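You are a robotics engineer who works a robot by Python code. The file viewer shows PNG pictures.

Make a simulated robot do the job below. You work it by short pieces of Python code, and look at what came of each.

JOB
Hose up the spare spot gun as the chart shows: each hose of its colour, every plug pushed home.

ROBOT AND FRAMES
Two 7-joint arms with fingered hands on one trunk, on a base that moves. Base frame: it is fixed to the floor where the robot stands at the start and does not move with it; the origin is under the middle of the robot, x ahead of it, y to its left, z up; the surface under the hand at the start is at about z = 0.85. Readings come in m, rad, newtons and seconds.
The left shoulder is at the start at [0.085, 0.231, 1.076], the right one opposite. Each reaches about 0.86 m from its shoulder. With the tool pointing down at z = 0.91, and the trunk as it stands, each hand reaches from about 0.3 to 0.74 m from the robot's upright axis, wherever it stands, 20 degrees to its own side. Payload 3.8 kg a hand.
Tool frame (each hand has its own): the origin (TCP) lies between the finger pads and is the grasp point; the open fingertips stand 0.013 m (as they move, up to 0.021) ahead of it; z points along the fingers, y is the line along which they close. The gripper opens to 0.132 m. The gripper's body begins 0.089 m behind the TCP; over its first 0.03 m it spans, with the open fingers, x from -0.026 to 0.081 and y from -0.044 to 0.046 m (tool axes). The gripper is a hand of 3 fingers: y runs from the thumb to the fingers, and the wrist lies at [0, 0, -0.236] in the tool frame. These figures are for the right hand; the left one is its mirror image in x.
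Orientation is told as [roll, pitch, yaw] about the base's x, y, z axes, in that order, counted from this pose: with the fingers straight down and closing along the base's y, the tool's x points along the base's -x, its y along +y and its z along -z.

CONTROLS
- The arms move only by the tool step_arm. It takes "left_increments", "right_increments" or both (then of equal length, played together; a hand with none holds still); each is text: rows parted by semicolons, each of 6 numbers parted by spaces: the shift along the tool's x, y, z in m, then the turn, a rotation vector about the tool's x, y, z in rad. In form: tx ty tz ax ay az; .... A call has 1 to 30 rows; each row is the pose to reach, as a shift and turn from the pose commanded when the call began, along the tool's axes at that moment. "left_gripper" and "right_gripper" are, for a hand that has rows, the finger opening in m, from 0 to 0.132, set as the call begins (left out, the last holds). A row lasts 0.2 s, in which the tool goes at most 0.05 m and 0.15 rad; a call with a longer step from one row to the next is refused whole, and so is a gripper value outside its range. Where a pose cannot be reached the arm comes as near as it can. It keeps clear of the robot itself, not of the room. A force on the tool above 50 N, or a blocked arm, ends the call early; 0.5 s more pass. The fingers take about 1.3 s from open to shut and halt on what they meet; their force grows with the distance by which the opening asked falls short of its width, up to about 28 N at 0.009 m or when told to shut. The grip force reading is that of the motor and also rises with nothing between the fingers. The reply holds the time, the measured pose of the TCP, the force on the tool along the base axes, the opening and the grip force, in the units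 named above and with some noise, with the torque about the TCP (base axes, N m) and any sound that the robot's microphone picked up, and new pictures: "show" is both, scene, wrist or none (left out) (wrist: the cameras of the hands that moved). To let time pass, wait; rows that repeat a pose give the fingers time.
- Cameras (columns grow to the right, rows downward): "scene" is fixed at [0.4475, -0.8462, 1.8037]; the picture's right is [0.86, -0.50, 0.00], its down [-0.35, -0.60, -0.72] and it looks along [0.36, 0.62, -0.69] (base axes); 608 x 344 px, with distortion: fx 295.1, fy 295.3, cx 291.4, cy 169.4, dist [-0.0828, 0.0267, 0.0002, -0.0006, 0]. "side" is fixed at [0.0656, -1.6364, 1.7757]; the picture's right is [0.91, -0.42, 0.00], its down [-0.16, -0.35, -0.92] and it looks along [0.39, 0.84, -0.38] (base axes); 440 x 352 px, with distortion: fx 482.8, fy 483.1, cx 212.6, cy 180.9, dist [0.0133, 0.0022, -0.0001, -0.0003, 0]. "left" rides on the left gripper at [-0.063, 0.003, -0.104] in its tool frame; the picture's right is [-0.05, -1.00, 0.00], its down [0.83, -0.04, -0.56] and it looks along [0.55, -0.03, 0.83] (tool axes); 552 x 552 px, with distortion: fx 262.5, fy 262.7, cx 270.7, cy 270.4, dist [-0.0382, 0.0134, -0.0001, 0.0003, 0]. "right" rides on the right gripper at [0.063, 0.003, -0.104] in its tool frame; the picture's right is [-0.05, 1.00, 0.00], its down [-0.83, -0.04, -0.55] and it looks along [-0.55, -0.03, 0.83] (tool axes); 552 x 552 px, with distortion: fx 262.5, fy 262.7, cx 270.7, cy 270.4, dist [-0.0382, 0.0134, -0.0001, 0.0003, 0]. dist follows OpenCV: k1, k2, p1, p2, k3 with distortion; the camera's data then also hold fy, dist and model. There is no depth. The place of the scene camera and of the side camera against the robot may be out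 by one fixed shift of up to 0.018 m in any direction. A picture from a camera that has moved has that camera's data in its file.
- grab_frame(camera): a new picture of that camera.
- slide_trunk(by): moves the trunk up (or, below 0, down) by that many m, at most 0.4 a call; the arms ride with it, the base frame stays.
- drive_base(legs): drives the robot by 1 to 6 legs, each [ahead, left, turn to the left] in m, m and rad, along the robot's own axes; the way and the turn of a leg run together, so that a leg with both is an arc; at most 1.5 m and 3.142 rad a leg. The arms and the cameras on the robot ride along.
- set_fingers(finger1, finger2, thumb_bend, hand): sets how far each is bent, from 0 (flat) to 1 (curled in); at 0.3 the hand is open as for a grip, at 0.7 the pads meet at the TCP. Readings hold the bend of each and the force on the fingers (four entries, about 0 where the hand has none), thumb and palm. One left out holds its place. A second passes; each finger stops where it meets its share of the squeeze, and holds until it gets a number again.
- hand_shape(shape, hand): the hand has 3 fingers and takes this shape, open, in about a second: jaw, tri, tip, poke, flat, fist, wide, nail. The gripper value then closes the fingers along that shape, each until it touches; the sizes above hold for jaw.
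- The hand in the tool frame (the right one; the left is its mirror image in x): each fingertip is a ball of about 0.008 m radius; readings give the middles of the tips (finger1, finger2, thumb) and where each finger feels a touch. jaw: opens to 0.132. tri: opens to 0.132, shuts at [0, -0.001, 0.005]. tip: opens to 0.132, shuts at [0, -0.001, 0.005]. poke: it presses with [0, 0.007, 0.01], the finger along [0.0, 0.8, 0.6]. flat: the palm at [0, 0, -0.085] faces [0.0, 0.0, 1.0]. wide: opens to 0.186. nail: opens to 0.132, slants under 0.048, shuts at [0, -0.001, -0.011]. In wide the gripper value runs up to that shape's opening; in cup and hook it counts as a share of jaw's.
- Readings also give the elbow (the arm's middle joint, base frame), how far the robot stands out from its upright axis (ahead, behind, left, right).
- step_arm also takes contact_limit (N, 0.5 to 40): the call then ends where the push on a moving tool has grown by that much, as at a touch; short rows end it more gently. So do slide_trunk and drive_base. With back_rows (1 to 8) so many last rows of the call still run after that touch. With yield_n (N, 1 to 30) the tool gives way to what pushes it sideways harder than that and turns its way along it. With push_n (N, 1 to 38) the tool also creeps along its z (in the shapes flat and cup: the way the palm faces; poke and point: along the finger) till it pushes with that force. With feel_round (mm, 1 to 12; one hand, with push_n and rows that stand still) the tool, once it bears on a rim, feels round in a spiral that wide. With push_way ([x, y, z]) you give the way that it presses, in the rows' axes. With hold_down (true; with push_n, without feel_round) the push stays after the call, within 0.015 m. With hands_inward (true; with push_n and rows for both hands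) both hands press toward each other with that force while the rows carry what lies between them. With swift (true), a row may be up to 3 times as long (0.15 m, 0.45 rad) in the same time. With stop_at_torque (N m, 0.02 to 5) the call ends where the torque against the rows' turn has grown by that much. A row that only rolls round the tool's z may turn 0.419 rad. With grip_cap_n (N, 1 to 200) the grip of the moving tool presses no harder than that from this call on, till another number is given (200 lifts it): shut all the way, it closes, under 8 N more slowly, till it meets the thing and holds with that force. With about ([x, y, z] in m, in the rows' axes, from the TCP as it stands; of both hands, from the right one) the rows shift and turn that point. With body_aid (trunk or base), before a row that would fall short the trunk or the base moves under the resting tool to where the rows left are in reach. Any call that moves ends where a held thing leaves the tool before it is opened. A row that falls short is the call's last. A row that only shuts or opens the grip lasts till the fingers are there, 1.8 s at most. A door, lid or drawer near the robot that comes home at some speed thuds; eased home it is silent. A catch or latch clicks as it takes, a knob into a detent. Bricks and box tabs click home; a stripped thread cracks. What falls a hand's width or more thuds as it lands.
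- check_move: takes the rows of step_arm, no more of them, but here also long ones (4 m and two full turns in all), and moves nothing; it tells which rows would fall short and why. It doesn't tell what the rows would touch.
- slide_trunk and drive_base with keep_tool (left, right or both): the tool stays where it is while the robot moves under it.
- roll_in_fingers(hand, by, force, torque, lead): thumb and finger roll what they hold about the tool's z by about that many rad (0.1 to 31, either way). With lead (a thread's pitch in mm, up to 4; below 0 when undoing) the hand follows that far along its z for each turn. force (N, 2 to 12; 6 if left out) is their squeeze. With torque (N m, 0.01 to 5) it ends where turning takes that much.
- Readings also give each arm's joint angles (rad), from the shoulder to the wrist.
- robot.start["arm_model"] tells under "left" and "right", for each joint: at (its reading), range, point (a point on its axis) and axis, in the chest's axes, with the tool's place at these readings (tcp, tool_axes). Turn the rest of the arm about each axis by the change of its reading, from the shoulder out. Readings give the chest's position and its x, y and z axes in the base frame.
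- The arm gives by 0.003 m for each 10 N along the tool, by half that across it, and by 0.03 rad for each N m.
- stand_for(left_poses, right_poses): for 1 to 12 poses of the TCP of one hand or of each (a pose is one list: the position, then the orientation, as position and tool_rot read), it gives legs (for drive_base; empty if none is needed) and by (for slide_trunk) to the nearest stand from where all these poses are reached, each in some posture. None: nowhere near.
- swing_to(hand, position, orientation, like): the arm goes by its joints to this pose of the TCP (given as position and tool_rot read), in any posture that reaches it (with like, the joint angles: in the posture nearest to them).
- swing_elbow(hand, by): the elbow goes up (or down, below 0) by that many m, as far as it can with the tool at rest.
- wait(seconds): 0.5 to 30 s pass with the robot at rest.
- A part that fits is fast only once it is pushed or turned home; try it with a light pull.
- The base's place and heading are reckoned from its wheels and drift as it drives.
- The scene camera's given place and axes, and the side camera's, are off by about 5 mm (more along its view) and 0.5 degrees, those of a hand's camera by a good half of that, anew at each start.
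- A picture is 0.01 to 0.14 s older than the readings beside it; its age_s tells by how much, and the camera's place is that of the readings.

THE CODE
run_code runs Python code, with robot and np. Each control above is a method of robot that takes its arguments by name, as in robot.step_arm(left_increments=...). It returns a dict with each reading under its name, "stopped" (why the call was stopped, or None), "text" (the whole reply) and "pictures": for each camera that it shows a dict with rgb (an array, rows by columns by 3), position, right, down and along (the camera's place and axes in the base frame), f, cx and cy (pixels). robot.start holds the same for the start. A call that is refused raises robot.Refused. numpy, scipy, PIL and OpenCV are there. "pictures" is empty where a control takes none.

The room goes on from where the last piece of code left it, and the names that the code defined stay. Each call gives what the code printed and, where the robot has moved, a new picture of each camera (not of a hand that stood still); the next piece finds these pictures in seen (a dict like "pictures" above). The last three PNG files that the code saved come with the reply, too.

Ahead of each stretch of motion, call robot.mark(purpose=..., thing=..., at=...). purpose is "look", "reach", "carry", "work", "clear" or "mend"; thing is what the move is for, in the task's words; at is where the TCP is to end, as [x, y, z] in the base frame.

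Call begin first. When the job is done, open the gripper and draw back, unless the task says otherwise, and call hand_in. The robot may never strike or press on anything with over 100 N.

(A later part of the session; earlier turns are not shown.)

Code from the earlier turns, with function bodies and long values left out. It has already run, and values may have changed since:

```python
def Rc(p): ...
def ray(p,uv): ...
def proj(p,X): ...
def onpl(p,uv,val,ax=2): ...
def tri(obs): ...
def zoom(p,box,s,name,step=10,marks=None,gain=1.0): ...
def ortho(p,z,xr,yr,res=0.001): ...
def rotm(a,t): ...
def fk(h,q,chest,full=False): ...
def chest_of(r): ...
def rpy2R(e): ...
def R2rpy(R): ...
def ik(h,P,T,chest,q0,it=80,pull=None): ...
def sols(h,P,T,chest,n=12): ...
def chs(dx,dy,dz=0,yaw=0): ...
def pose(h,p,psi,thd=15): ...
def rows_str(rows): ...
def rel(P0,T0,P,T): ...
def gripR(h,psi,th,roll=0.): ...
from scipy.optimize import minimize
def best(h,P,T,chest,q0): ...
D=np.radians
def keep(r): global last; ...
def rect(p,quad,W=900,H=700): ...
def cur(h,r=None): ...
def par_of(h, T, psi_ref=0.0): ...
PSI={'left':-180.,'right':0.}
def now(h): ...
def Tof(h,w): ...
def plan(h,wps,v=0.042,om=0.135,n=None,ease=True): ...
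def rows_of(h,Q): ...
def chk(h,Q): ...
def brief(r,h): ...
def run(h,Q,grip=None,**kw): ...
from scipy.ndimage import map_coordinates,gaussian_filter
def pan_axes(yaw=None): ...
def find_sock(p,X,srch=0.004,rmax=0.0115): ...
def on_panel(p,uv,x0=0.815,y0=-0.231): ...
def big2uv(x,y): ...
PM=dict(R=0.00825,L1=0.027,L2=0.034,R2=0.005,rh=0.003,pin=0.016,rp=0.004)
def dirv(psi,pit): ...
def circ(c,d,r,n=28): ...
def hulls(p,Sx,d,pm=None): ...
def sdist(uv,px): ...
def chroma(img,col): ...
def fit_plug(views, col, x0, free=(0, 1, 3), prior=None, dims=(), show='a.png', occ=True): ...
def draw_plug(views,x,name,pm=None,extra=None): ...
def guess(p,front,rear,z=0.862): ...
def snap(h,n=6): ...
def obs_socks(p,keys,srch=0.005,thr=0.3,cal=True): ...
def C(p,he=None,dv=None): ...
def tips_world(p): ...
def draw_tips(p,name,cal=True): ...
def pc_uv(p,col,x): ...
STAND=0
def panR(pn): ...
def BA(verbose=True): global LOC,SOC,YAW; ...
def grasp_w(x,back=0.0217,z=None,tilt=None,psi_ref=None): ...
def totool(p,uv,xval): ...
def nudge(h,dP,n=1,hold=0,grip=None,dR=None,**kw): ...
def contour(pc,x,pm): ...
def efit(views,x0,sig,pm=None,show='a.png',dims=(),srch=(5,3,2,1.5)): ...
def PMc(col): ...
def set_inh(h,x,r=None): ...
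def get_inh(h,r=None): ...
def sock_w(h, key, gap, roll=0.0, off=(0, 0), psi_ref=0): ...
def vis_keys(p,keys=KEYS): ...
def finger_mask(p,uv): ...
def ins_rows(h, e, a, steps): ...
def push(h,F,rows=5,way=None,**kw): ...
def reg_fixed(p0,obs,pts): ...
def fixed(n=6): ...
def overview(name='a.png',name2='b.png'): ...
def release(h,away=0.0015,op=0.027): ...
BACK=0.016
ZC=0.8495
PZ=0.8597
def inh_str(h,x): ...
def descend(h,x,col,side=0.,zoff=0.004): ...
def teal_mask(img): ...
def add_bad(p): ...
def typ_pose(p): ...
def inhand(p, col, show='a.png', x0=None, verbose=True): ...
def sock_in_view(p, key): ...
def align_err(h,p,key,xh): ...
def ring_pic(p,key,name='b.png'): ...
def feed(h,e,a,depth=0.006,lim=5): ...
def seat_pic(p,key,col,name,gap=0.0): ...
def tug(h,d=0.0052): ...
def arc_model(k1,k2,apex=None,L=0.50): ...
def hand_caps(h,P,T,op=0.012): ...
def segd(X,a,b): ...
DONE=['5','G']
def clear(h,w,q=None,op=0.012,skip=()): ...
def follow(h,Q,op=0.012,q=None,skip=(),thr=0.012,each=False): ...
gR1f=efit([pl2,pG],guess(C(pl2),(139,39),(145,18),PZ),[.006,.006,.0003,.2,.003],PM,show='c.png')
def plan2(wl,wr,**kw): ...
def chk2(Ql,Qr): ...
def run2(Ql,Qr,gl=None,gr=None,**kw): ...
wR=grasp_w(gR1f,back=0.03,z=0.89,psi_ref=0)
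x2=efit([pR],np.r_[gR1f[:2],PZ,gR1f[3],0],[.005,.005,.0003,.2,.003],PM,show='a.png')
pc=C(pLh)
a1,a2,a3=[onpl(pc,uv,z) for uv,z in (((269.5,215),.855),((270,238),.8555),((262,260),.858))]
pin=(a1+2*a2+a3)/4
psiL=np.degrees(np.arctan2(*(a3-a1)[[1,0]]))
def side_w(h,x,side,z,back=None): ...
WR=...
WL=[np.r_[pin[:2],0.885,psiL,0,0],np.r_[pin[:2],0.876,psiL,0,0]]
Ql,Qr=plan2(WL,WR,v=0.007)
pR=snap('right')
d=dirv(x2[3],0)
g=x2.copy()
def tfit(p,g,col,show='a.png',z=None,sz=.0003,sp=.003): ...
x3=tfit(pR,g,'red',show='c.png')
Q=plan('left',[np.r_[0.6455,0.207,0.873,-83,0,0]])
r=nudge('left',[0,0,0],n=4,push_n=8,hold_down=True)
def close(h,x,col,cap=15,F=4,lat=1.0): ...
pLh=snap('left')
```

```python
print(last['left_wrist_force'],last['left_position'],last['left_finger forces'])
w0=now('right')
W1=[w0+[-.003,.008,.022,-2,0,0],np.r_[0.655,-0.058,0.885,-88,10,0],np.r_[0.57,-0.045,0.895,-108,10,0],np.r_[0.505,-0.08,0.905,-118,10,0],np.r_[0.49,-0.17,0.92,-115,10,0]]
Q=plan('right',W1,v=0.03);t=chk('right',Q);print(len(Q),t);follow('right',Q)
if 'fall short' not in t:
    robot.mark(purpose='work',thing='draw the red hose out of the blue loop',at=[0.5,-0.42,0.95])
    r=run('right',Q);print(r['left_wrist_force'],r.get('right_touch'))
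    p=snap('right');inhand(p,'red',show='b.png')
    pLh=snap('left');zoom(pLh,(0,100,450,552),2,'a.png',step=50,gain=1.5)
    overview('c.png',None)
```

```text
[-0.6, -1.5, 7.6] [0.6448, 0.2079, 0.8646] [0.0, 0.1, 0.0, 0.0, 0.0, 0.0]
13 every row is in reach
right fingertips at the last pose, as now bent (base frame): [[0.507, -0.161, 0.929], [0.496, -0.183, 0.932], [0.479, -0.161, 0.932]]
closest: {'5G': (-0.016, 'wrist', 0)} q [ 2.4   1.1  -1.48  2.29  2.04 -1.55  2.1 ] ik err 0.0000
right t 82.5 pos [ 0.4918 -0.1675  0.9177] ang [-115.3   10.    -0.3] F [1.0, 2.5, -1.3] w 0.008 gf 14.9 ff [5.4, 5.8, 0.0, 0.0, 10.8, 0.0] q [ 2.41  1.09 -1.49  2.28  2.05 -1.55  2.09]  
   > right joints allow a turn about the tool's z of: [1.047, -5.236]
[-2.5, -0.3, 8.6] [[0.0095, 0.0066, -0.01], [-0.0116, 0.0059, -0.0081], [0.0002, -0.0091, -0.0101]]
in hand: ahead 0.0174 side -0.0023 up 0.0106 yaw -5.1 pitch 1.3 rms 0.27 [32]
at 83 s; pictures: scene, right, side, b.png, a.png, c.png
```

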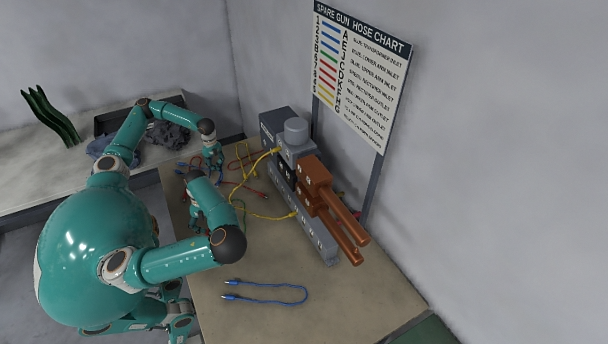

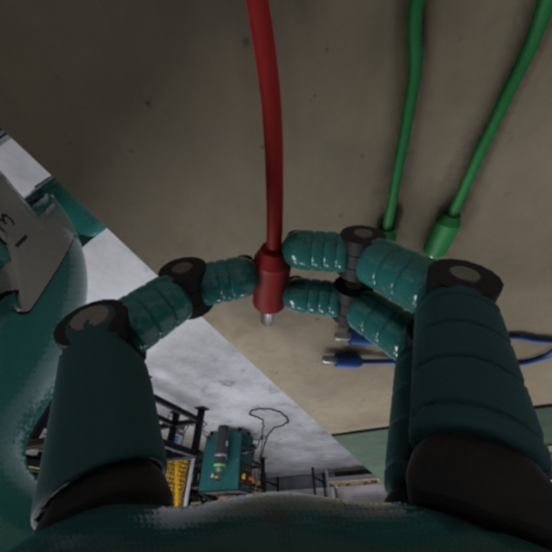

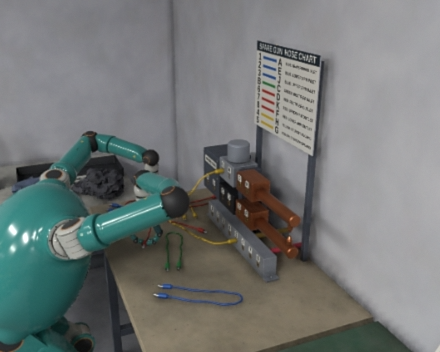

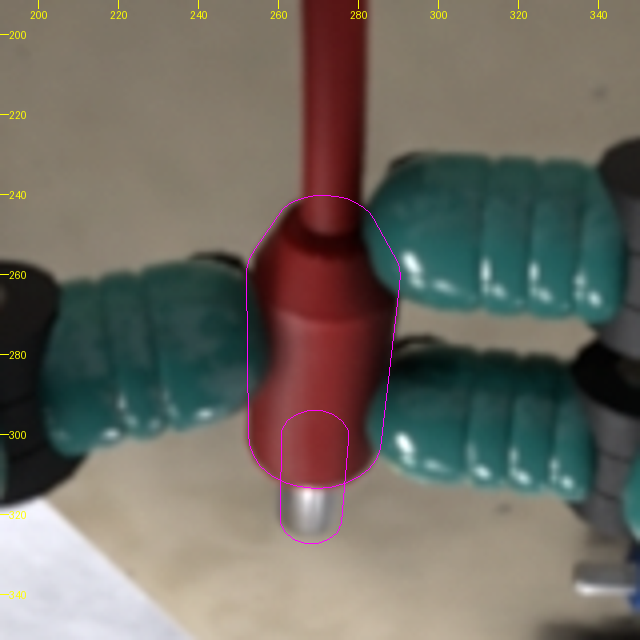

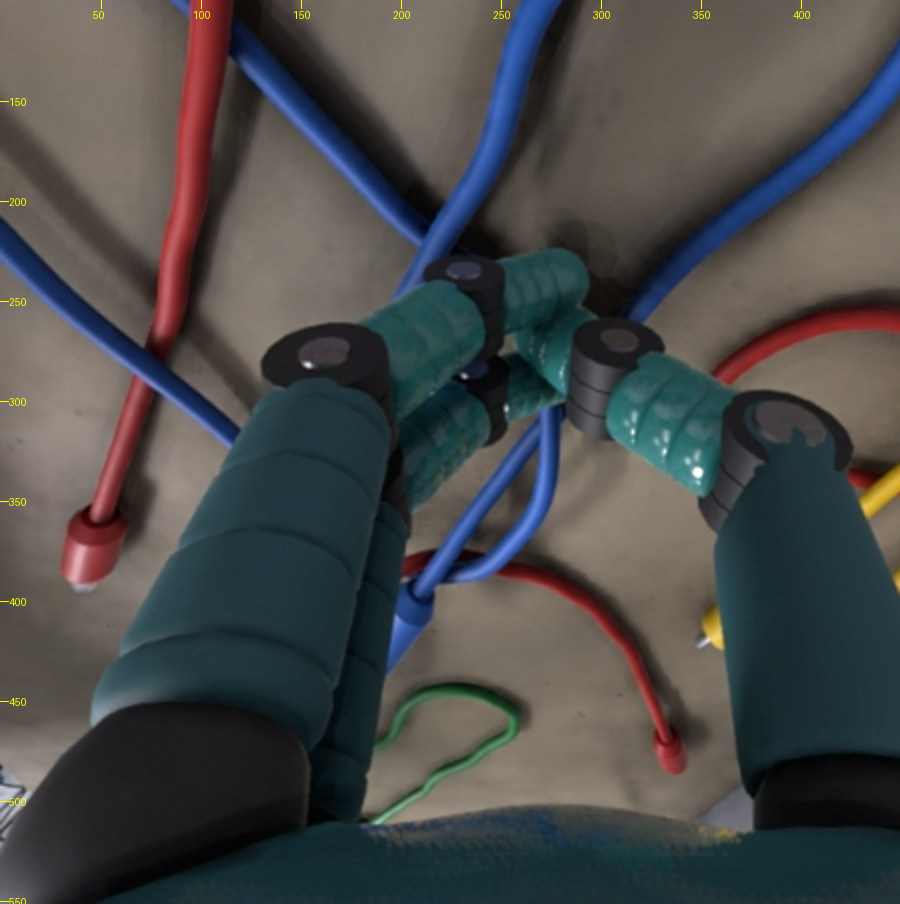

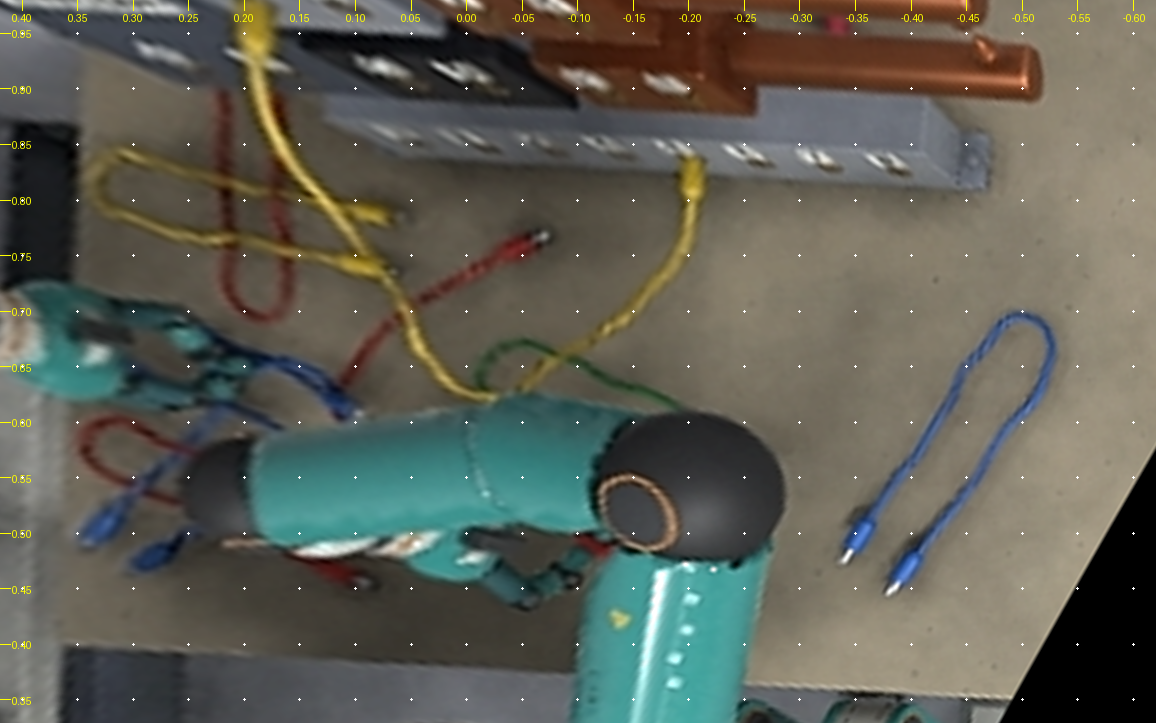

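```python
Q=plan('right',[np.r_[0.485,-0.30,0.935,-110,10,0]],v=0.025);t=chk('right',Q);print(len(Q),t)
r=run('right',Q);print(r['left_wrist_force'],r.get('right_touch'))
p=snap('right');inhand(p,'red',show='b.png')
pLh=snap('left');zoom(pLh,(0,200,450,552),3,'a.png',step=50,gain=1.5)
overview('c.png',None)
```

```text
7 every row is in reach
right fingertips at the last pose, as now bent (base frame): [[0.5, -0.293, 0.946], [0.491, -0.314, 0.95], [0.471, -0.295, 0.949]]
right t 84.5 pos [ 0.4836 -0.3012  0.937 ] ang [-110.1   10.1    0.3] F [0.5, 1.2, -0.3] w 0.008 gf 10.3 ff [5.5, 5.6, 0.1, 0.1, 10.9, 0.0] q [ 2.37  1.59 -1.45  2.44  2.03 -1.69  1.69]  
   > right joints allow a turn about the tool's z of: [1.222, -4.712]
[-1.0, -1.3, 7.9] [[0.0094, 0.0063, -0.0098], [-0.0108, 0.0065, -0.0089], [0.0, -0.009, -0.0096]]
in hand: ahead 0.0175 side -0.0027 up 0.0109 yaw -6.0 pitch 0.3 rms 0.25 [36]
at 85 s; pictures: scene, right, side, b.png, a.png, c.png
```

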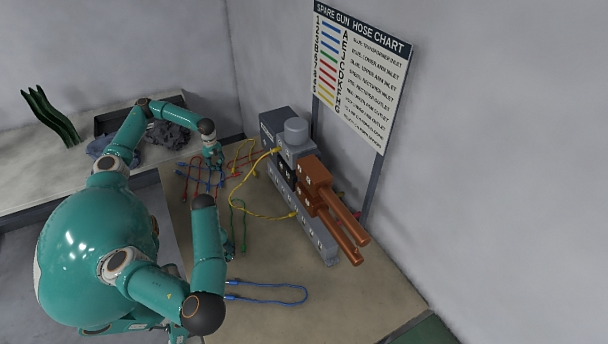

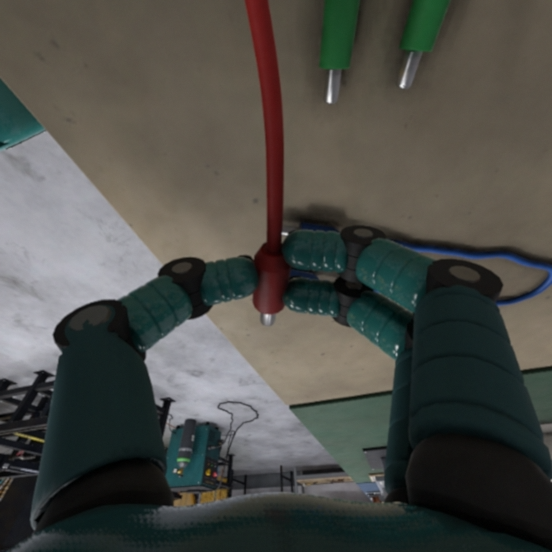

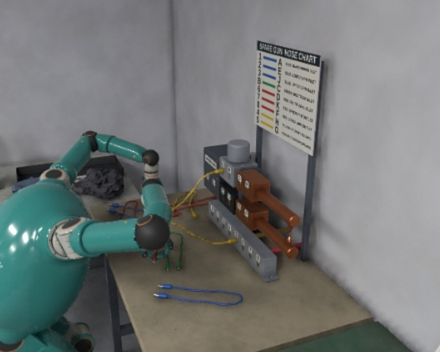

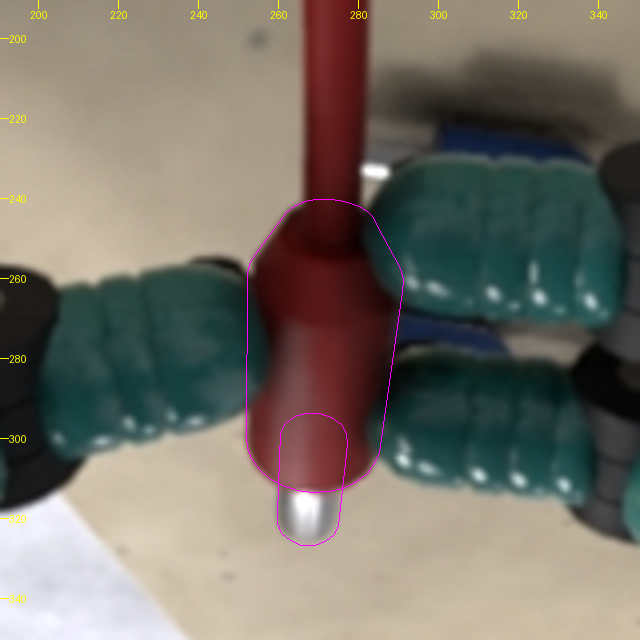

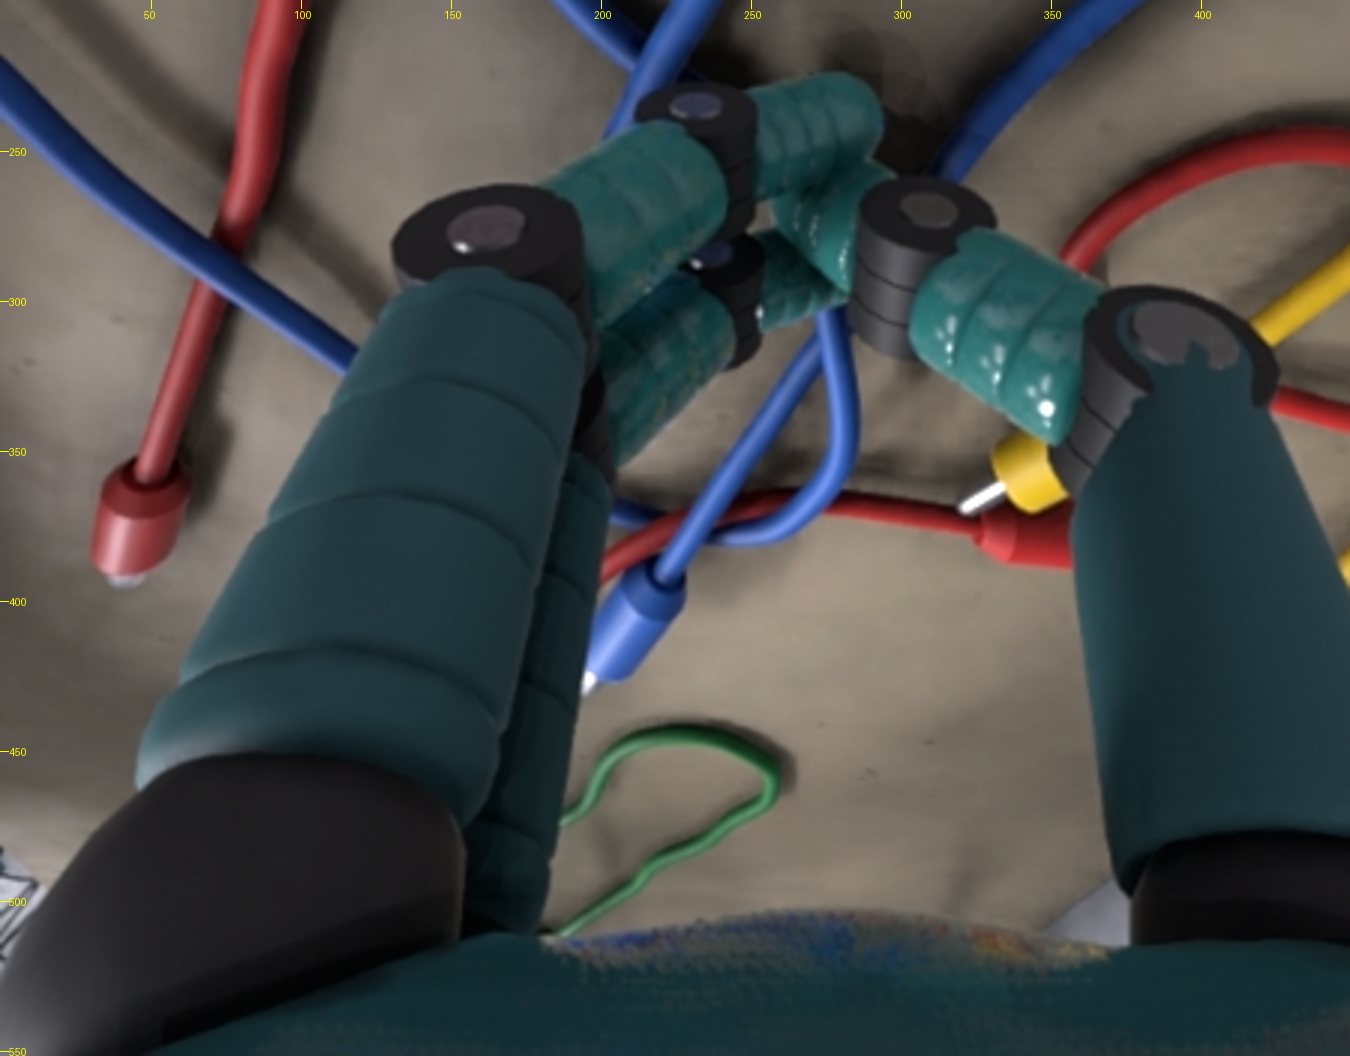

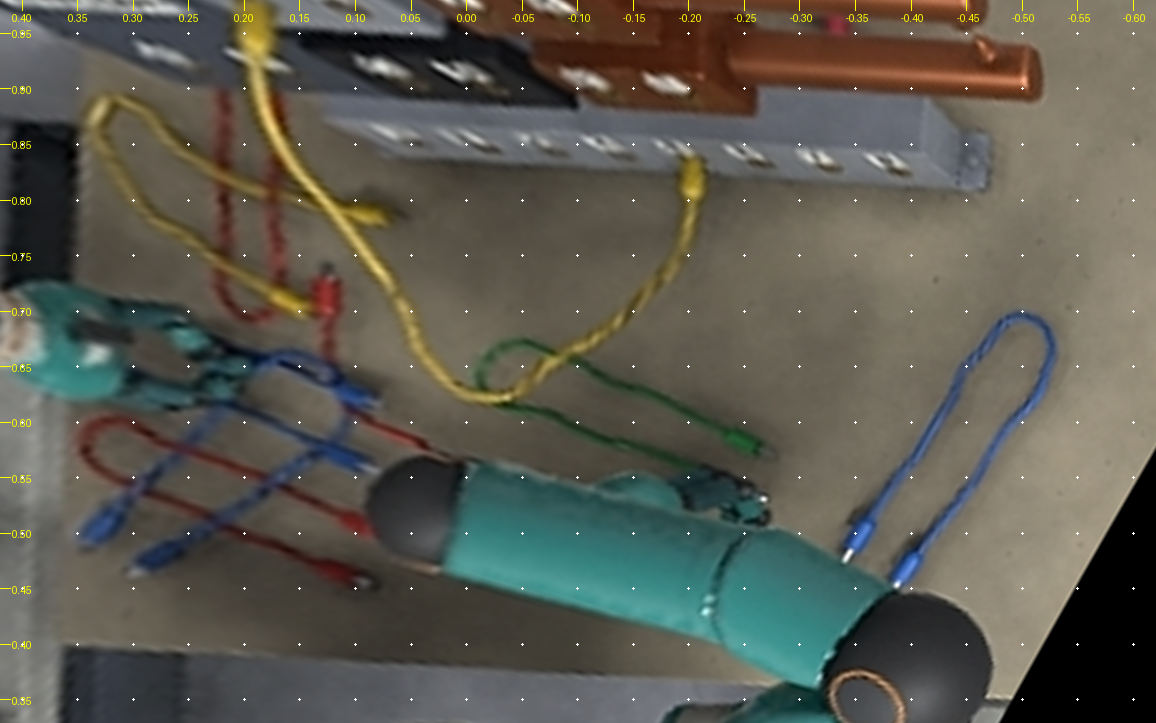

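```python
Q=plan('right',[np.r_[0.505,-0.38,0.945,-104,10,0],np.r_[0.535,-0.455,0.955,-98,10,0]],v=0.01);t=chk('right',Q);print(len(Q),t)
if 'fall short' not in t:
    r=run('right',Q,contact_limit=6);print(r['left_wrist_force'],r.get('right_touch'))
    p=snap('right');inhand(p,'red',show='b.png')
    pLh=snap('left');zoom(pLh,(0,200,450,552),3,'a.png',step=50,gain=1.5)
    overview('c.png',None)
```

```text
18 every row is in reach
right fingertips at the last pose, as now bent (base frame): [[0.549, -0.443, 0.963], [0.545, -0.466, 0.968], [0.521, -0.451, 0.967]]
right t 91.8 pos [ 0.5353 -0.4549  0.9542] ang [-98.2   9.7  -0.1] F [0.0, 0.4, 0.1] w 0.0075 gf 9.6 ff [5.3, 5.8, 0.1, 0.0, 10.8, 0.0] q [ 2.23  1.94 -1.43  2.16  1.83 -1.79  0.85]  
   > right joints allow a turn about the tool's z of: [2.094, -3.84]
[-2.5, -1.0, 8.1] [[0.0104, 0.0064, -0.0102], [-0.0112, 0.0064, -0.0083], [-0.0005, -0.0093, -0.0098]]
in hand: ahead 0.0174 side -0.0023 up 0.0099 yaw -5.9 pitch 0.3 rms 0.26 [35]
at 92 s; pictures: scene, right, side, b.png, a.png, c.png
```

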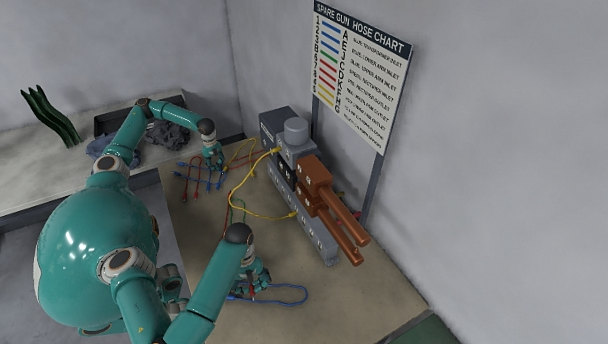

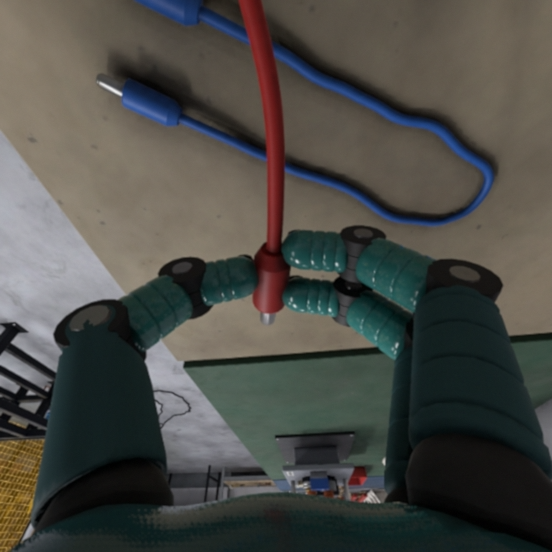

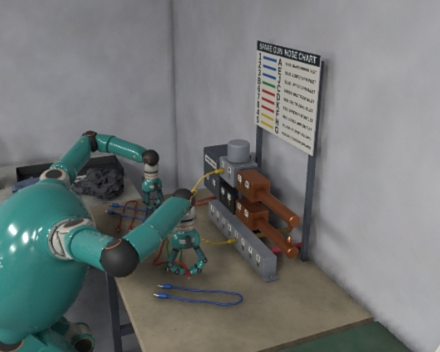

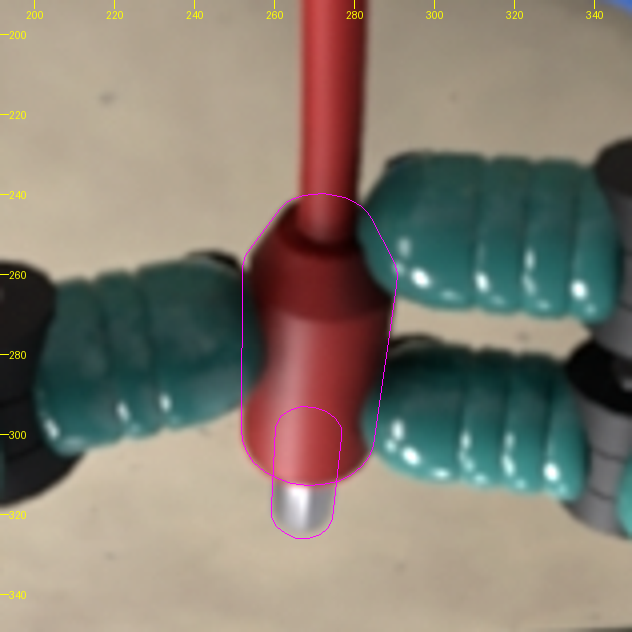

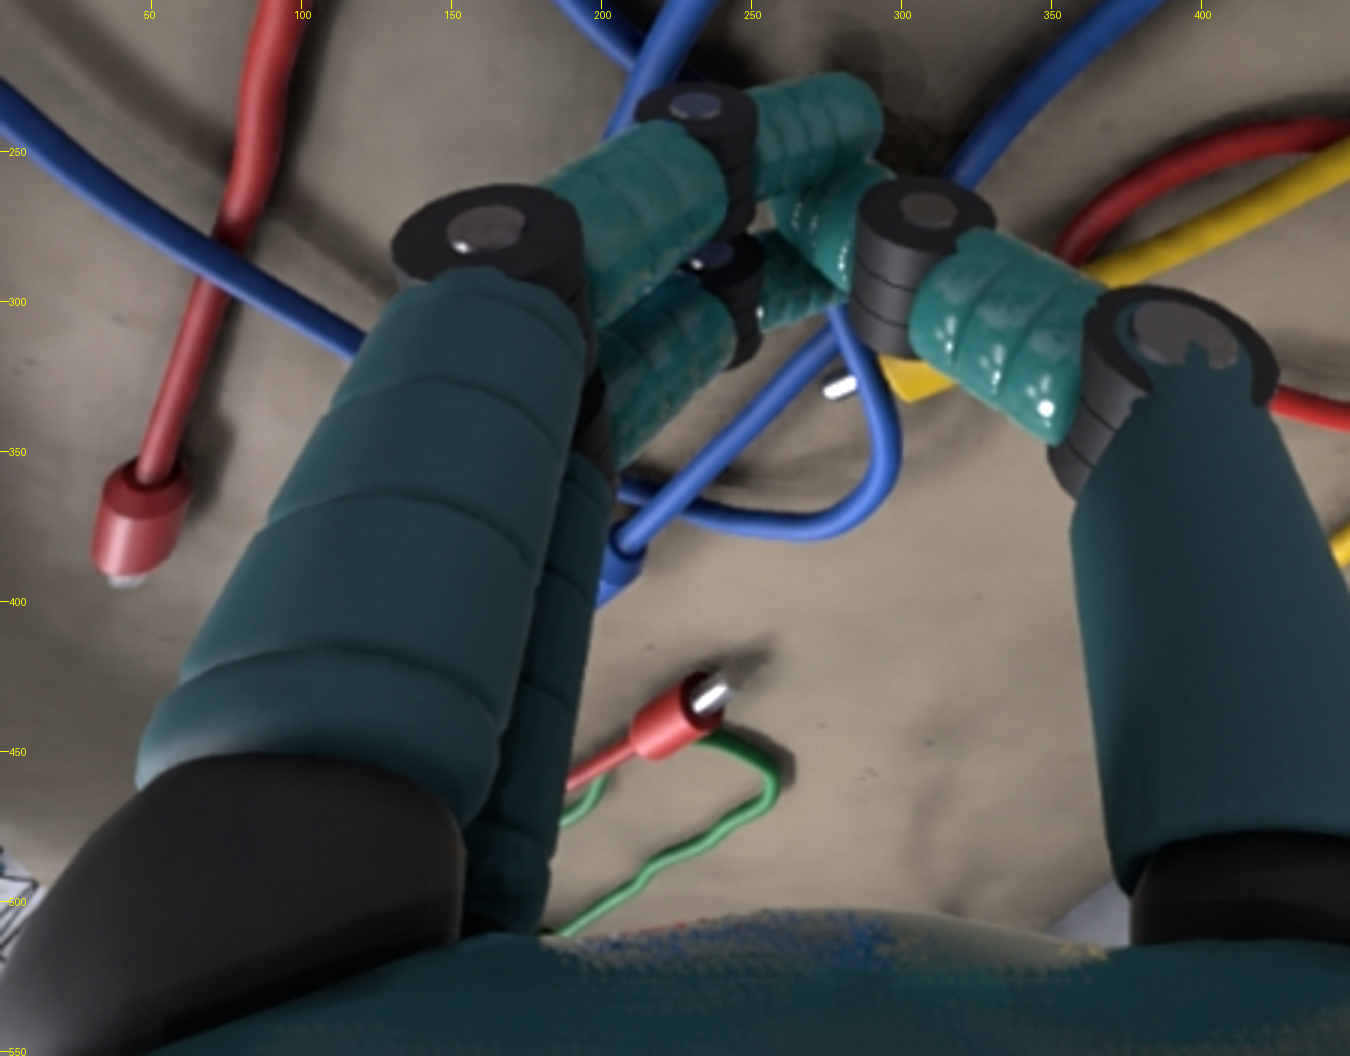

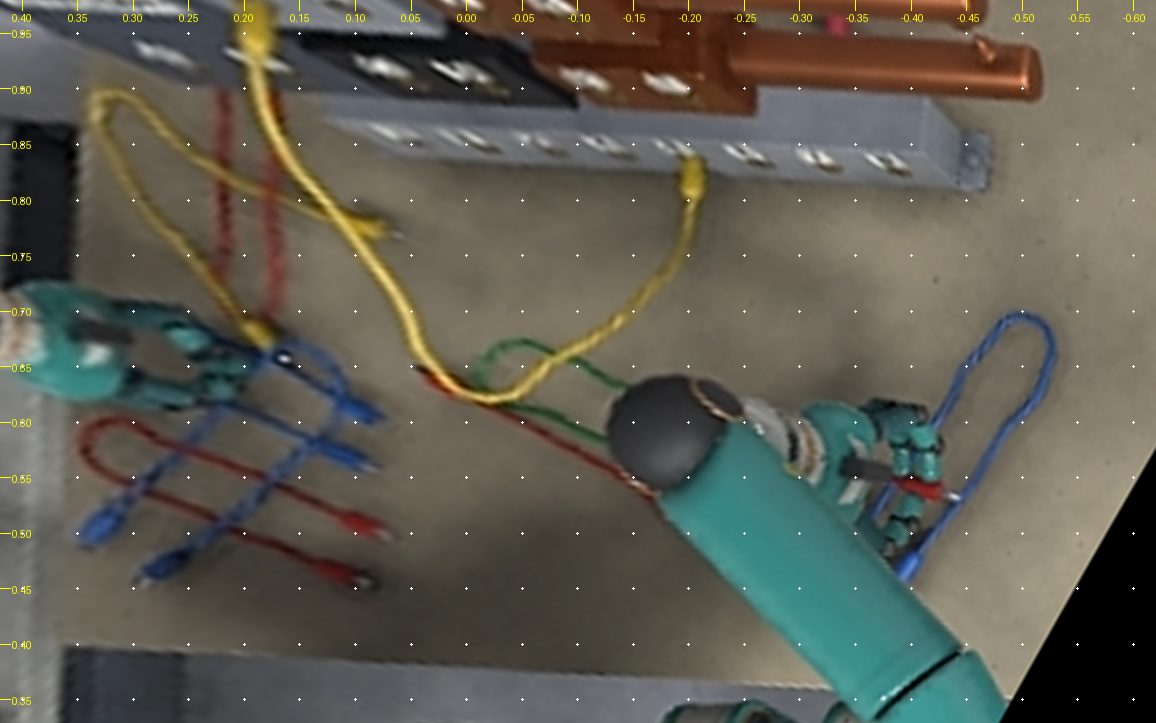

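```python
wp=sock_w('right','6',0.025);print(wp)
Q=plan('right',[np.r_[0.61,-0.42,0.94,-52,10,0],np.r_[0.70,-0.325,0.90,-12,10,0],wp+[-.03,-.002,.003,0,0,0],wp],v=0.035);t=chk('right',Q);print(len(Q),t);follow('right',Q)
def at_socket(h,key,col,extra=()):
    p=snap(h);p['stand']=STAND;xh=inhand(p,col)
    ks=[k for k in vis_keys(p) if k not in DONE and k!=key]
    obs_socks(p,ks,srch=0.003,thr=0.12)
    uv,c_=find_hole(p,key);print('hole',uv.round(1),round(c_,2),'vs',proj(C(p),sock_in_view(p,key))[0].round(1))
    if c_<0.25:p['soc'][key]=uv
    e,a=align_err(h,p,key,xh);print('err',e,a);ring_pic(p,key);return p,e,a
def find_hole(p,key,srch=0.003):
    # ring centre, leaving out what the held plug and the fingers hide
    pc=C(p);n,e1,e2=pan_axes();X=sock_in_view(p,key);img=p['rgb'].astype(float);x=get_inh(p['hand'],p['r'])
    H=hulls(pc,x[:3],dirv(x[3],x[4]),dict(PM,rp=.0045));tm=teal_mask(p['rgb'])
    rs=np.arange(0.002,0.0125,0.0005);an=np.linspace(0,2*np.pi,48,endpoint=False)
    ring=(rs[:,None,None]*(np.cos(an)[None,:,None]*e1+np.sin(an)[None,:,None]*e2)).reshape(-1,3)
    def cost(o):
        uv=proj(pc,X+o[0]*e1+o[1]*e2+ring);ok=(sdist(H[0],uv)>2)&(sdist(H[2],uv)>2)&~tm[np.clip(uv[:,1].astype(int),0,551),np.clip(uv[:,0].astype(int),0,551)]
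        v=np.stack([map_coordinates(img[...,c],[uv[:,1],uv[:,0]],order=1,mode='nearest') for c in range(3)],-1);v=np.log(v+10)
        v=v.reshape(len(rs),len(an),3);w_=ok.reshape(len(rs),len(an),1).astype(float)
        v=v-(v.mean(2,keepdims=True)*w_).sum(0,keepdims=True)/(w_.sum(0,keepdims=True)+1e-6)*.5
        m=(v*w_).sum(1,keepdims=True)/(w_.sum(1,keepdims=True)+1e-6);g_=(v*w_).sum((0,1))/w_.sum()
        return (((v-m)**2)*w_).sum()/((((v-g_)**2)*w_).sum()+1e-6)
    g=np.arange(-srch,srch+1e-6,0.001);o=min([(a,b) for a in g for b in g],key=cost)
    s=minimize(lambda v:cost(v*1e-3),np.array(o)*1e3,method='Nelder-Mead',options=dict(xatol=.02,fatol=1e-5,initial_simplex=np.array(o)*1e3+np.array([[0,0],[.5,0],[0,.5]])))
    return proj(pc,X+s.x[0]*1e-3*e1+s.x[1]*1e-3*e2)[0],s.fun
if 'fall short' not in t:
    robot.mark(purpose='carry',thing='red hose, first plug to socket 6',at=list(wp[:3]))
    r=run('right',Q)
    p,e,a=at_socket('right','6','red')
    overview('c.png',None)
```

```text
[ 0.7786 -0.2807  0.8763  2.582   9.6636  0.    ]
16 every row is in reach
right fingertips at the last pose, as now bent (base frame): [[0.764, -0.268, 0.885], [0.787, -0.268, 0.888], [0.777, -0.295, 0.888]]
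closest: {'5G': (0.011, 'mid', 15), 'p5': (0.008, 'mid', 15)} q [ 2.09  1.19 -1.47  1.52  1.66 -1.39 -0.82] ik err 0.0000
right t 96.1 pos [ 0.7778 -0.2796  0.8756] ang [ 2.9  9.6 -0.5] F [0.5, 0.9, -0.4] w 0.0075 gf 10.3 ff [5.5, 5.4, 0.0, 0.1, 10.7, 0.1] q [ 2.11  1.19 -1.5   1.52  1.67 -1.38 -0.82]  
   > right joints allow a turn about the tool's z of: [3.84, -2.094]
in hand: ahead 0.0144 side -0.0012 up 0.0106 yaw -6.4 pitch -0.5 rms 0.21 [33]
8 [ 2.  -0.6] 0.15 x | 
hole [264.3 332.5] 0.03 vs [262.6 333.4]
err [ 0.0127 -0.001  -0.0001] [0.136  0.9174]
at 96 s; pictures: scene, right, side, a.png, b.png, c.png
```

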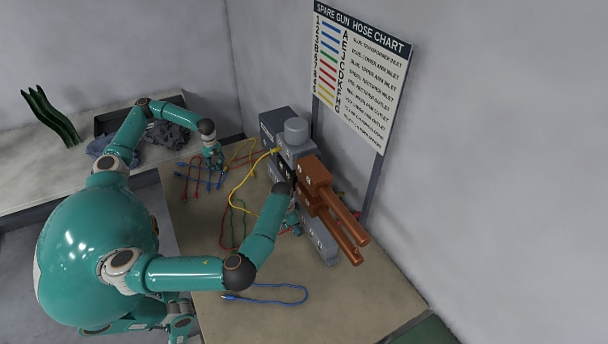

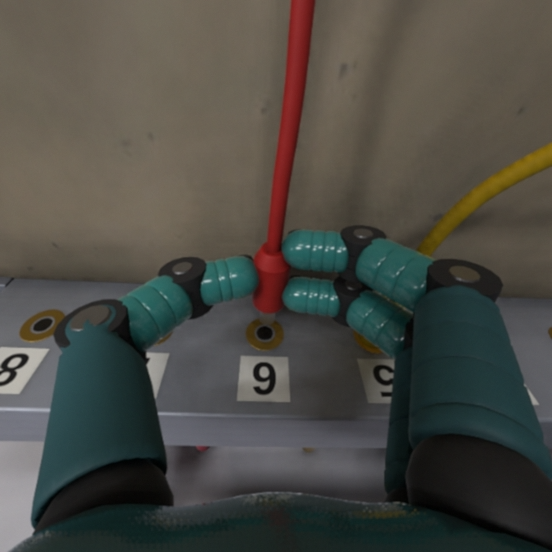

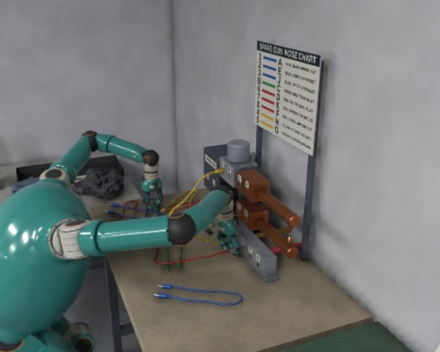

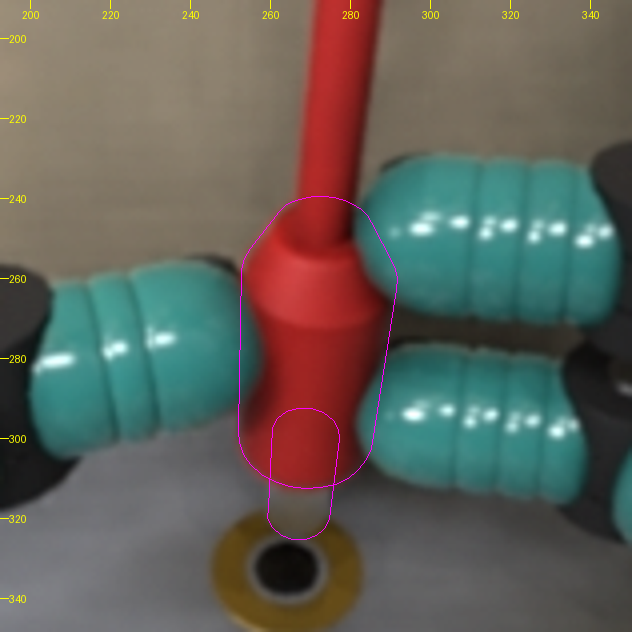

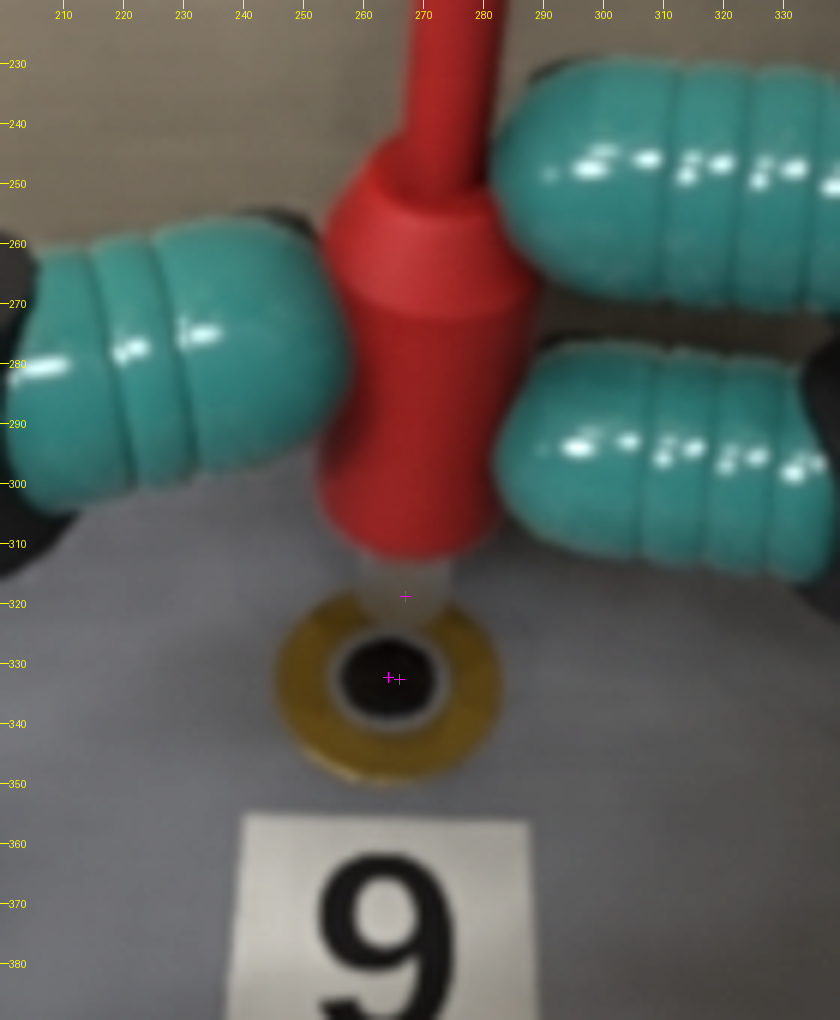

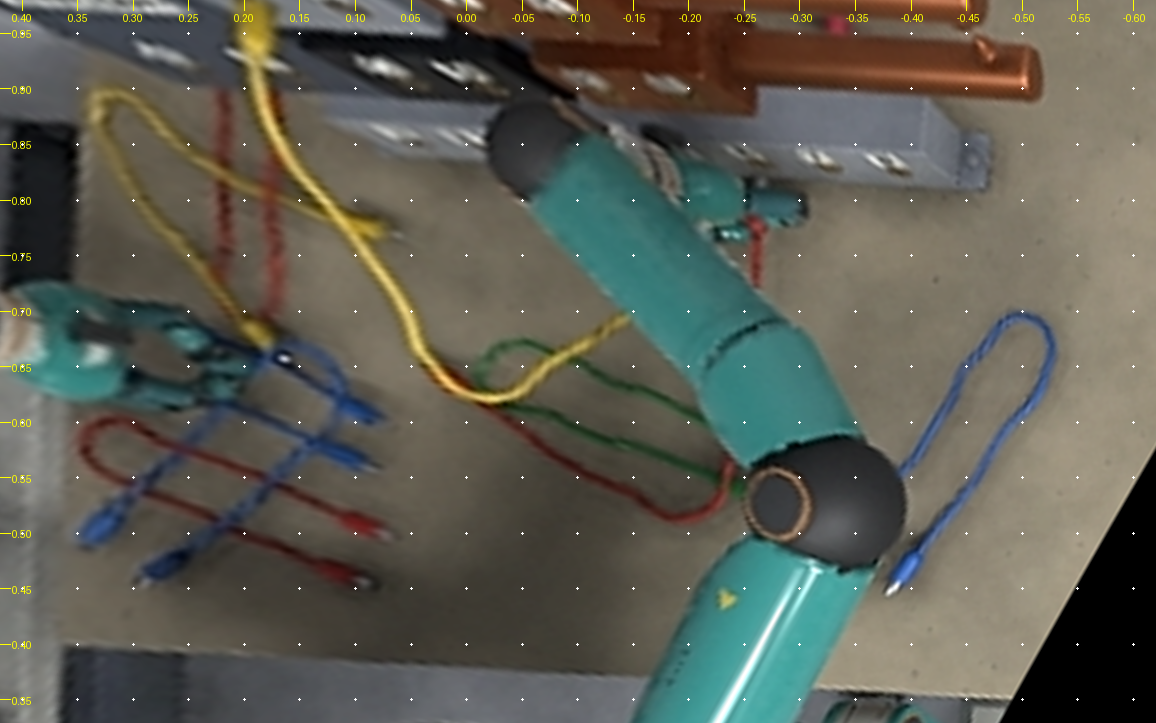

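```python
robot.mark(purpose='work',thing='red plug into socket 6',at=list(sock_w('right','6',0)[:3]))
def check_in(h,key,col):
    p=snap(h);p['stand']=STAND;xh=inhand(p,col,show=None)
    uv,c_=find_hole(p,key);p['soc'][key]=uv
    e,a=align_err(h,p,key,xh);print('ring',uv.round(1),round(c_,2),'err',e,a);ring_pic(p,key);return p,e,a
r=feed('right',e-[.001,0,0],a*[1,0],depth=0.0085)
p,e,a=check_in('right','6','red')
```

```text
right t 98.2 pos [ 0.7962 -0.2813  0.8775] ang [ 2.9  9.7 -0.5] F [2.4, -0.7, -0.4] w 0.0075 gf 15.0 ff [6.1, 8.0, 0.0, 0.0, 13.7, 0.0] q [ 2.1   1.14 -1.5   1.43  1.67 -1.38 -0.87] STOP stopped in row 6 (right hand): the force on the tool changed by as much as was asked; the commanded pose now lies on the row's line, as far along as the tool got
   > right joints allow a turn about the tool's z of: [3.84, -2.094]
   > stopped in row 6 (right hand): the force on the tool changed by as much as was asked; the commanded pose now lies on the row's line, as far along as the tool got
in hand: ahead 0.0137 side -0.0026 up 0.0108 yaw -6.2 pitch -0.3 rms 0.20 [34]
ring [267.6 310.8] 0.12 err [-0.005   0.0001 -0.002 ] [-0.017   0.5269]
at 98 s; pictures: scene, right, side, b.png
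```

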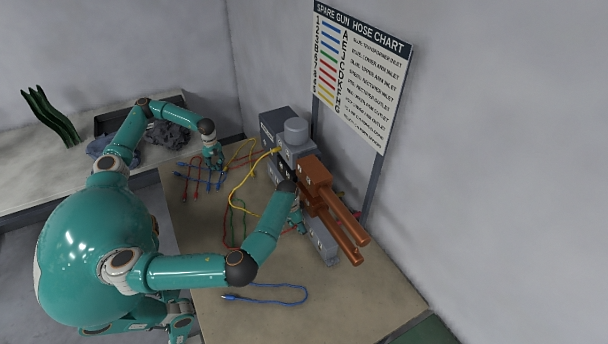

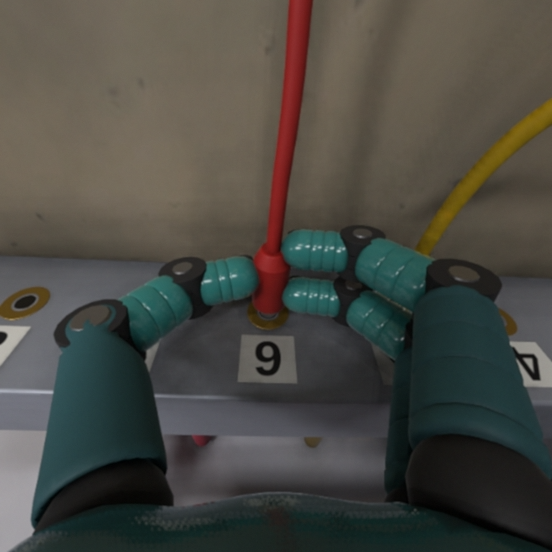

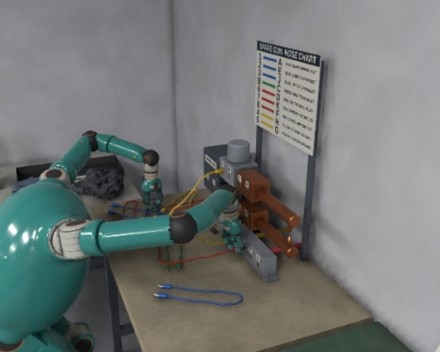

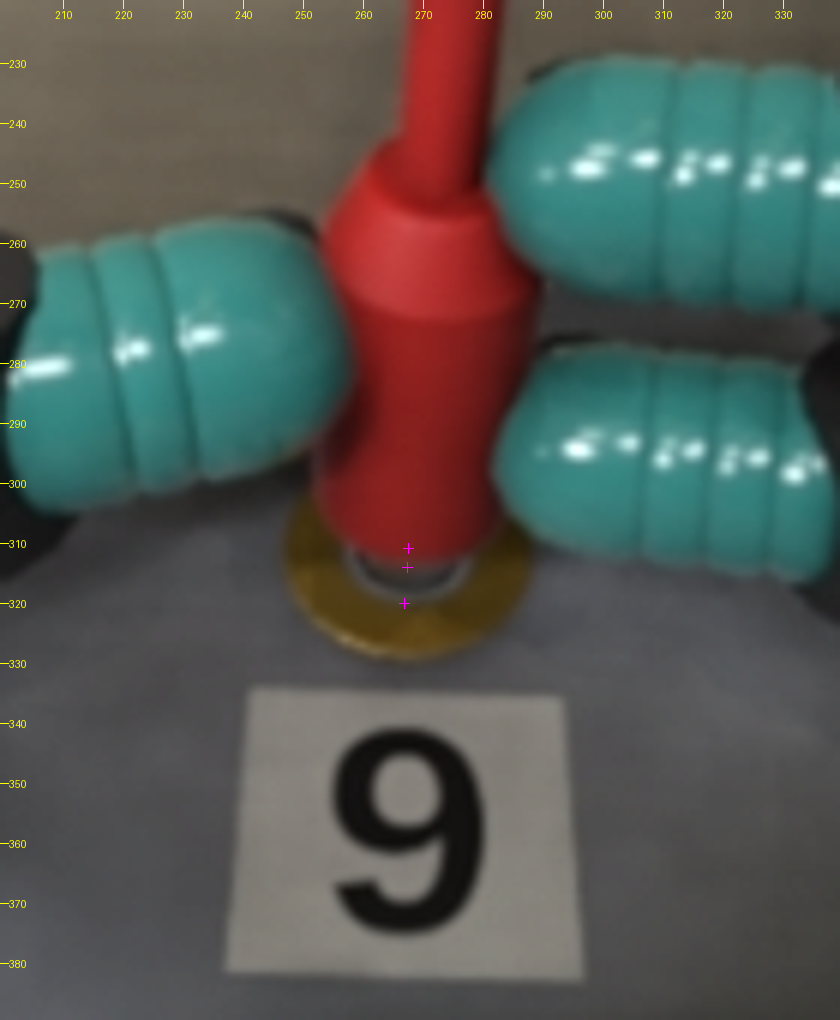

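```python
def home(h,key,F=20,rows=10):
    r=push(h,F,rows);print(r[h+'_mean force'],r[h+'_wrist_torque'],r.get(h+'_touch'))
    p=snap(h);zoom(p,(200,220,340,390),6,'b.png',gain=1.4);return r,p
r,p=home('right','6')
```

```text
right t 100.4 pos [ 0.8047 -0.2824  0.8775] ang [ 3.   9.3 -0.5] F [-19.7, -0.7, 0.7] w 0.0078 gf 14.4 ff [9.6, 8.1, 0.1, 0.1, 16.7, 0.1] q [ 2.1   1.11 -1.49  1.35  1.68 -1.4  -0.92]  
   > right joints allow a turn about the tool's z of: [3.84, -1.92]
   > heard: snap
[-12.58, 0.16, 0.34] [0.02, -0.14, 0.0] [[0.0096, 0.0069, -0.01], [-0.0099, 0.0056, -0.0082], [-0.0015, -0.0084, -0.0095]]
at 100 s; pictures: scene, right, side, b.png
```

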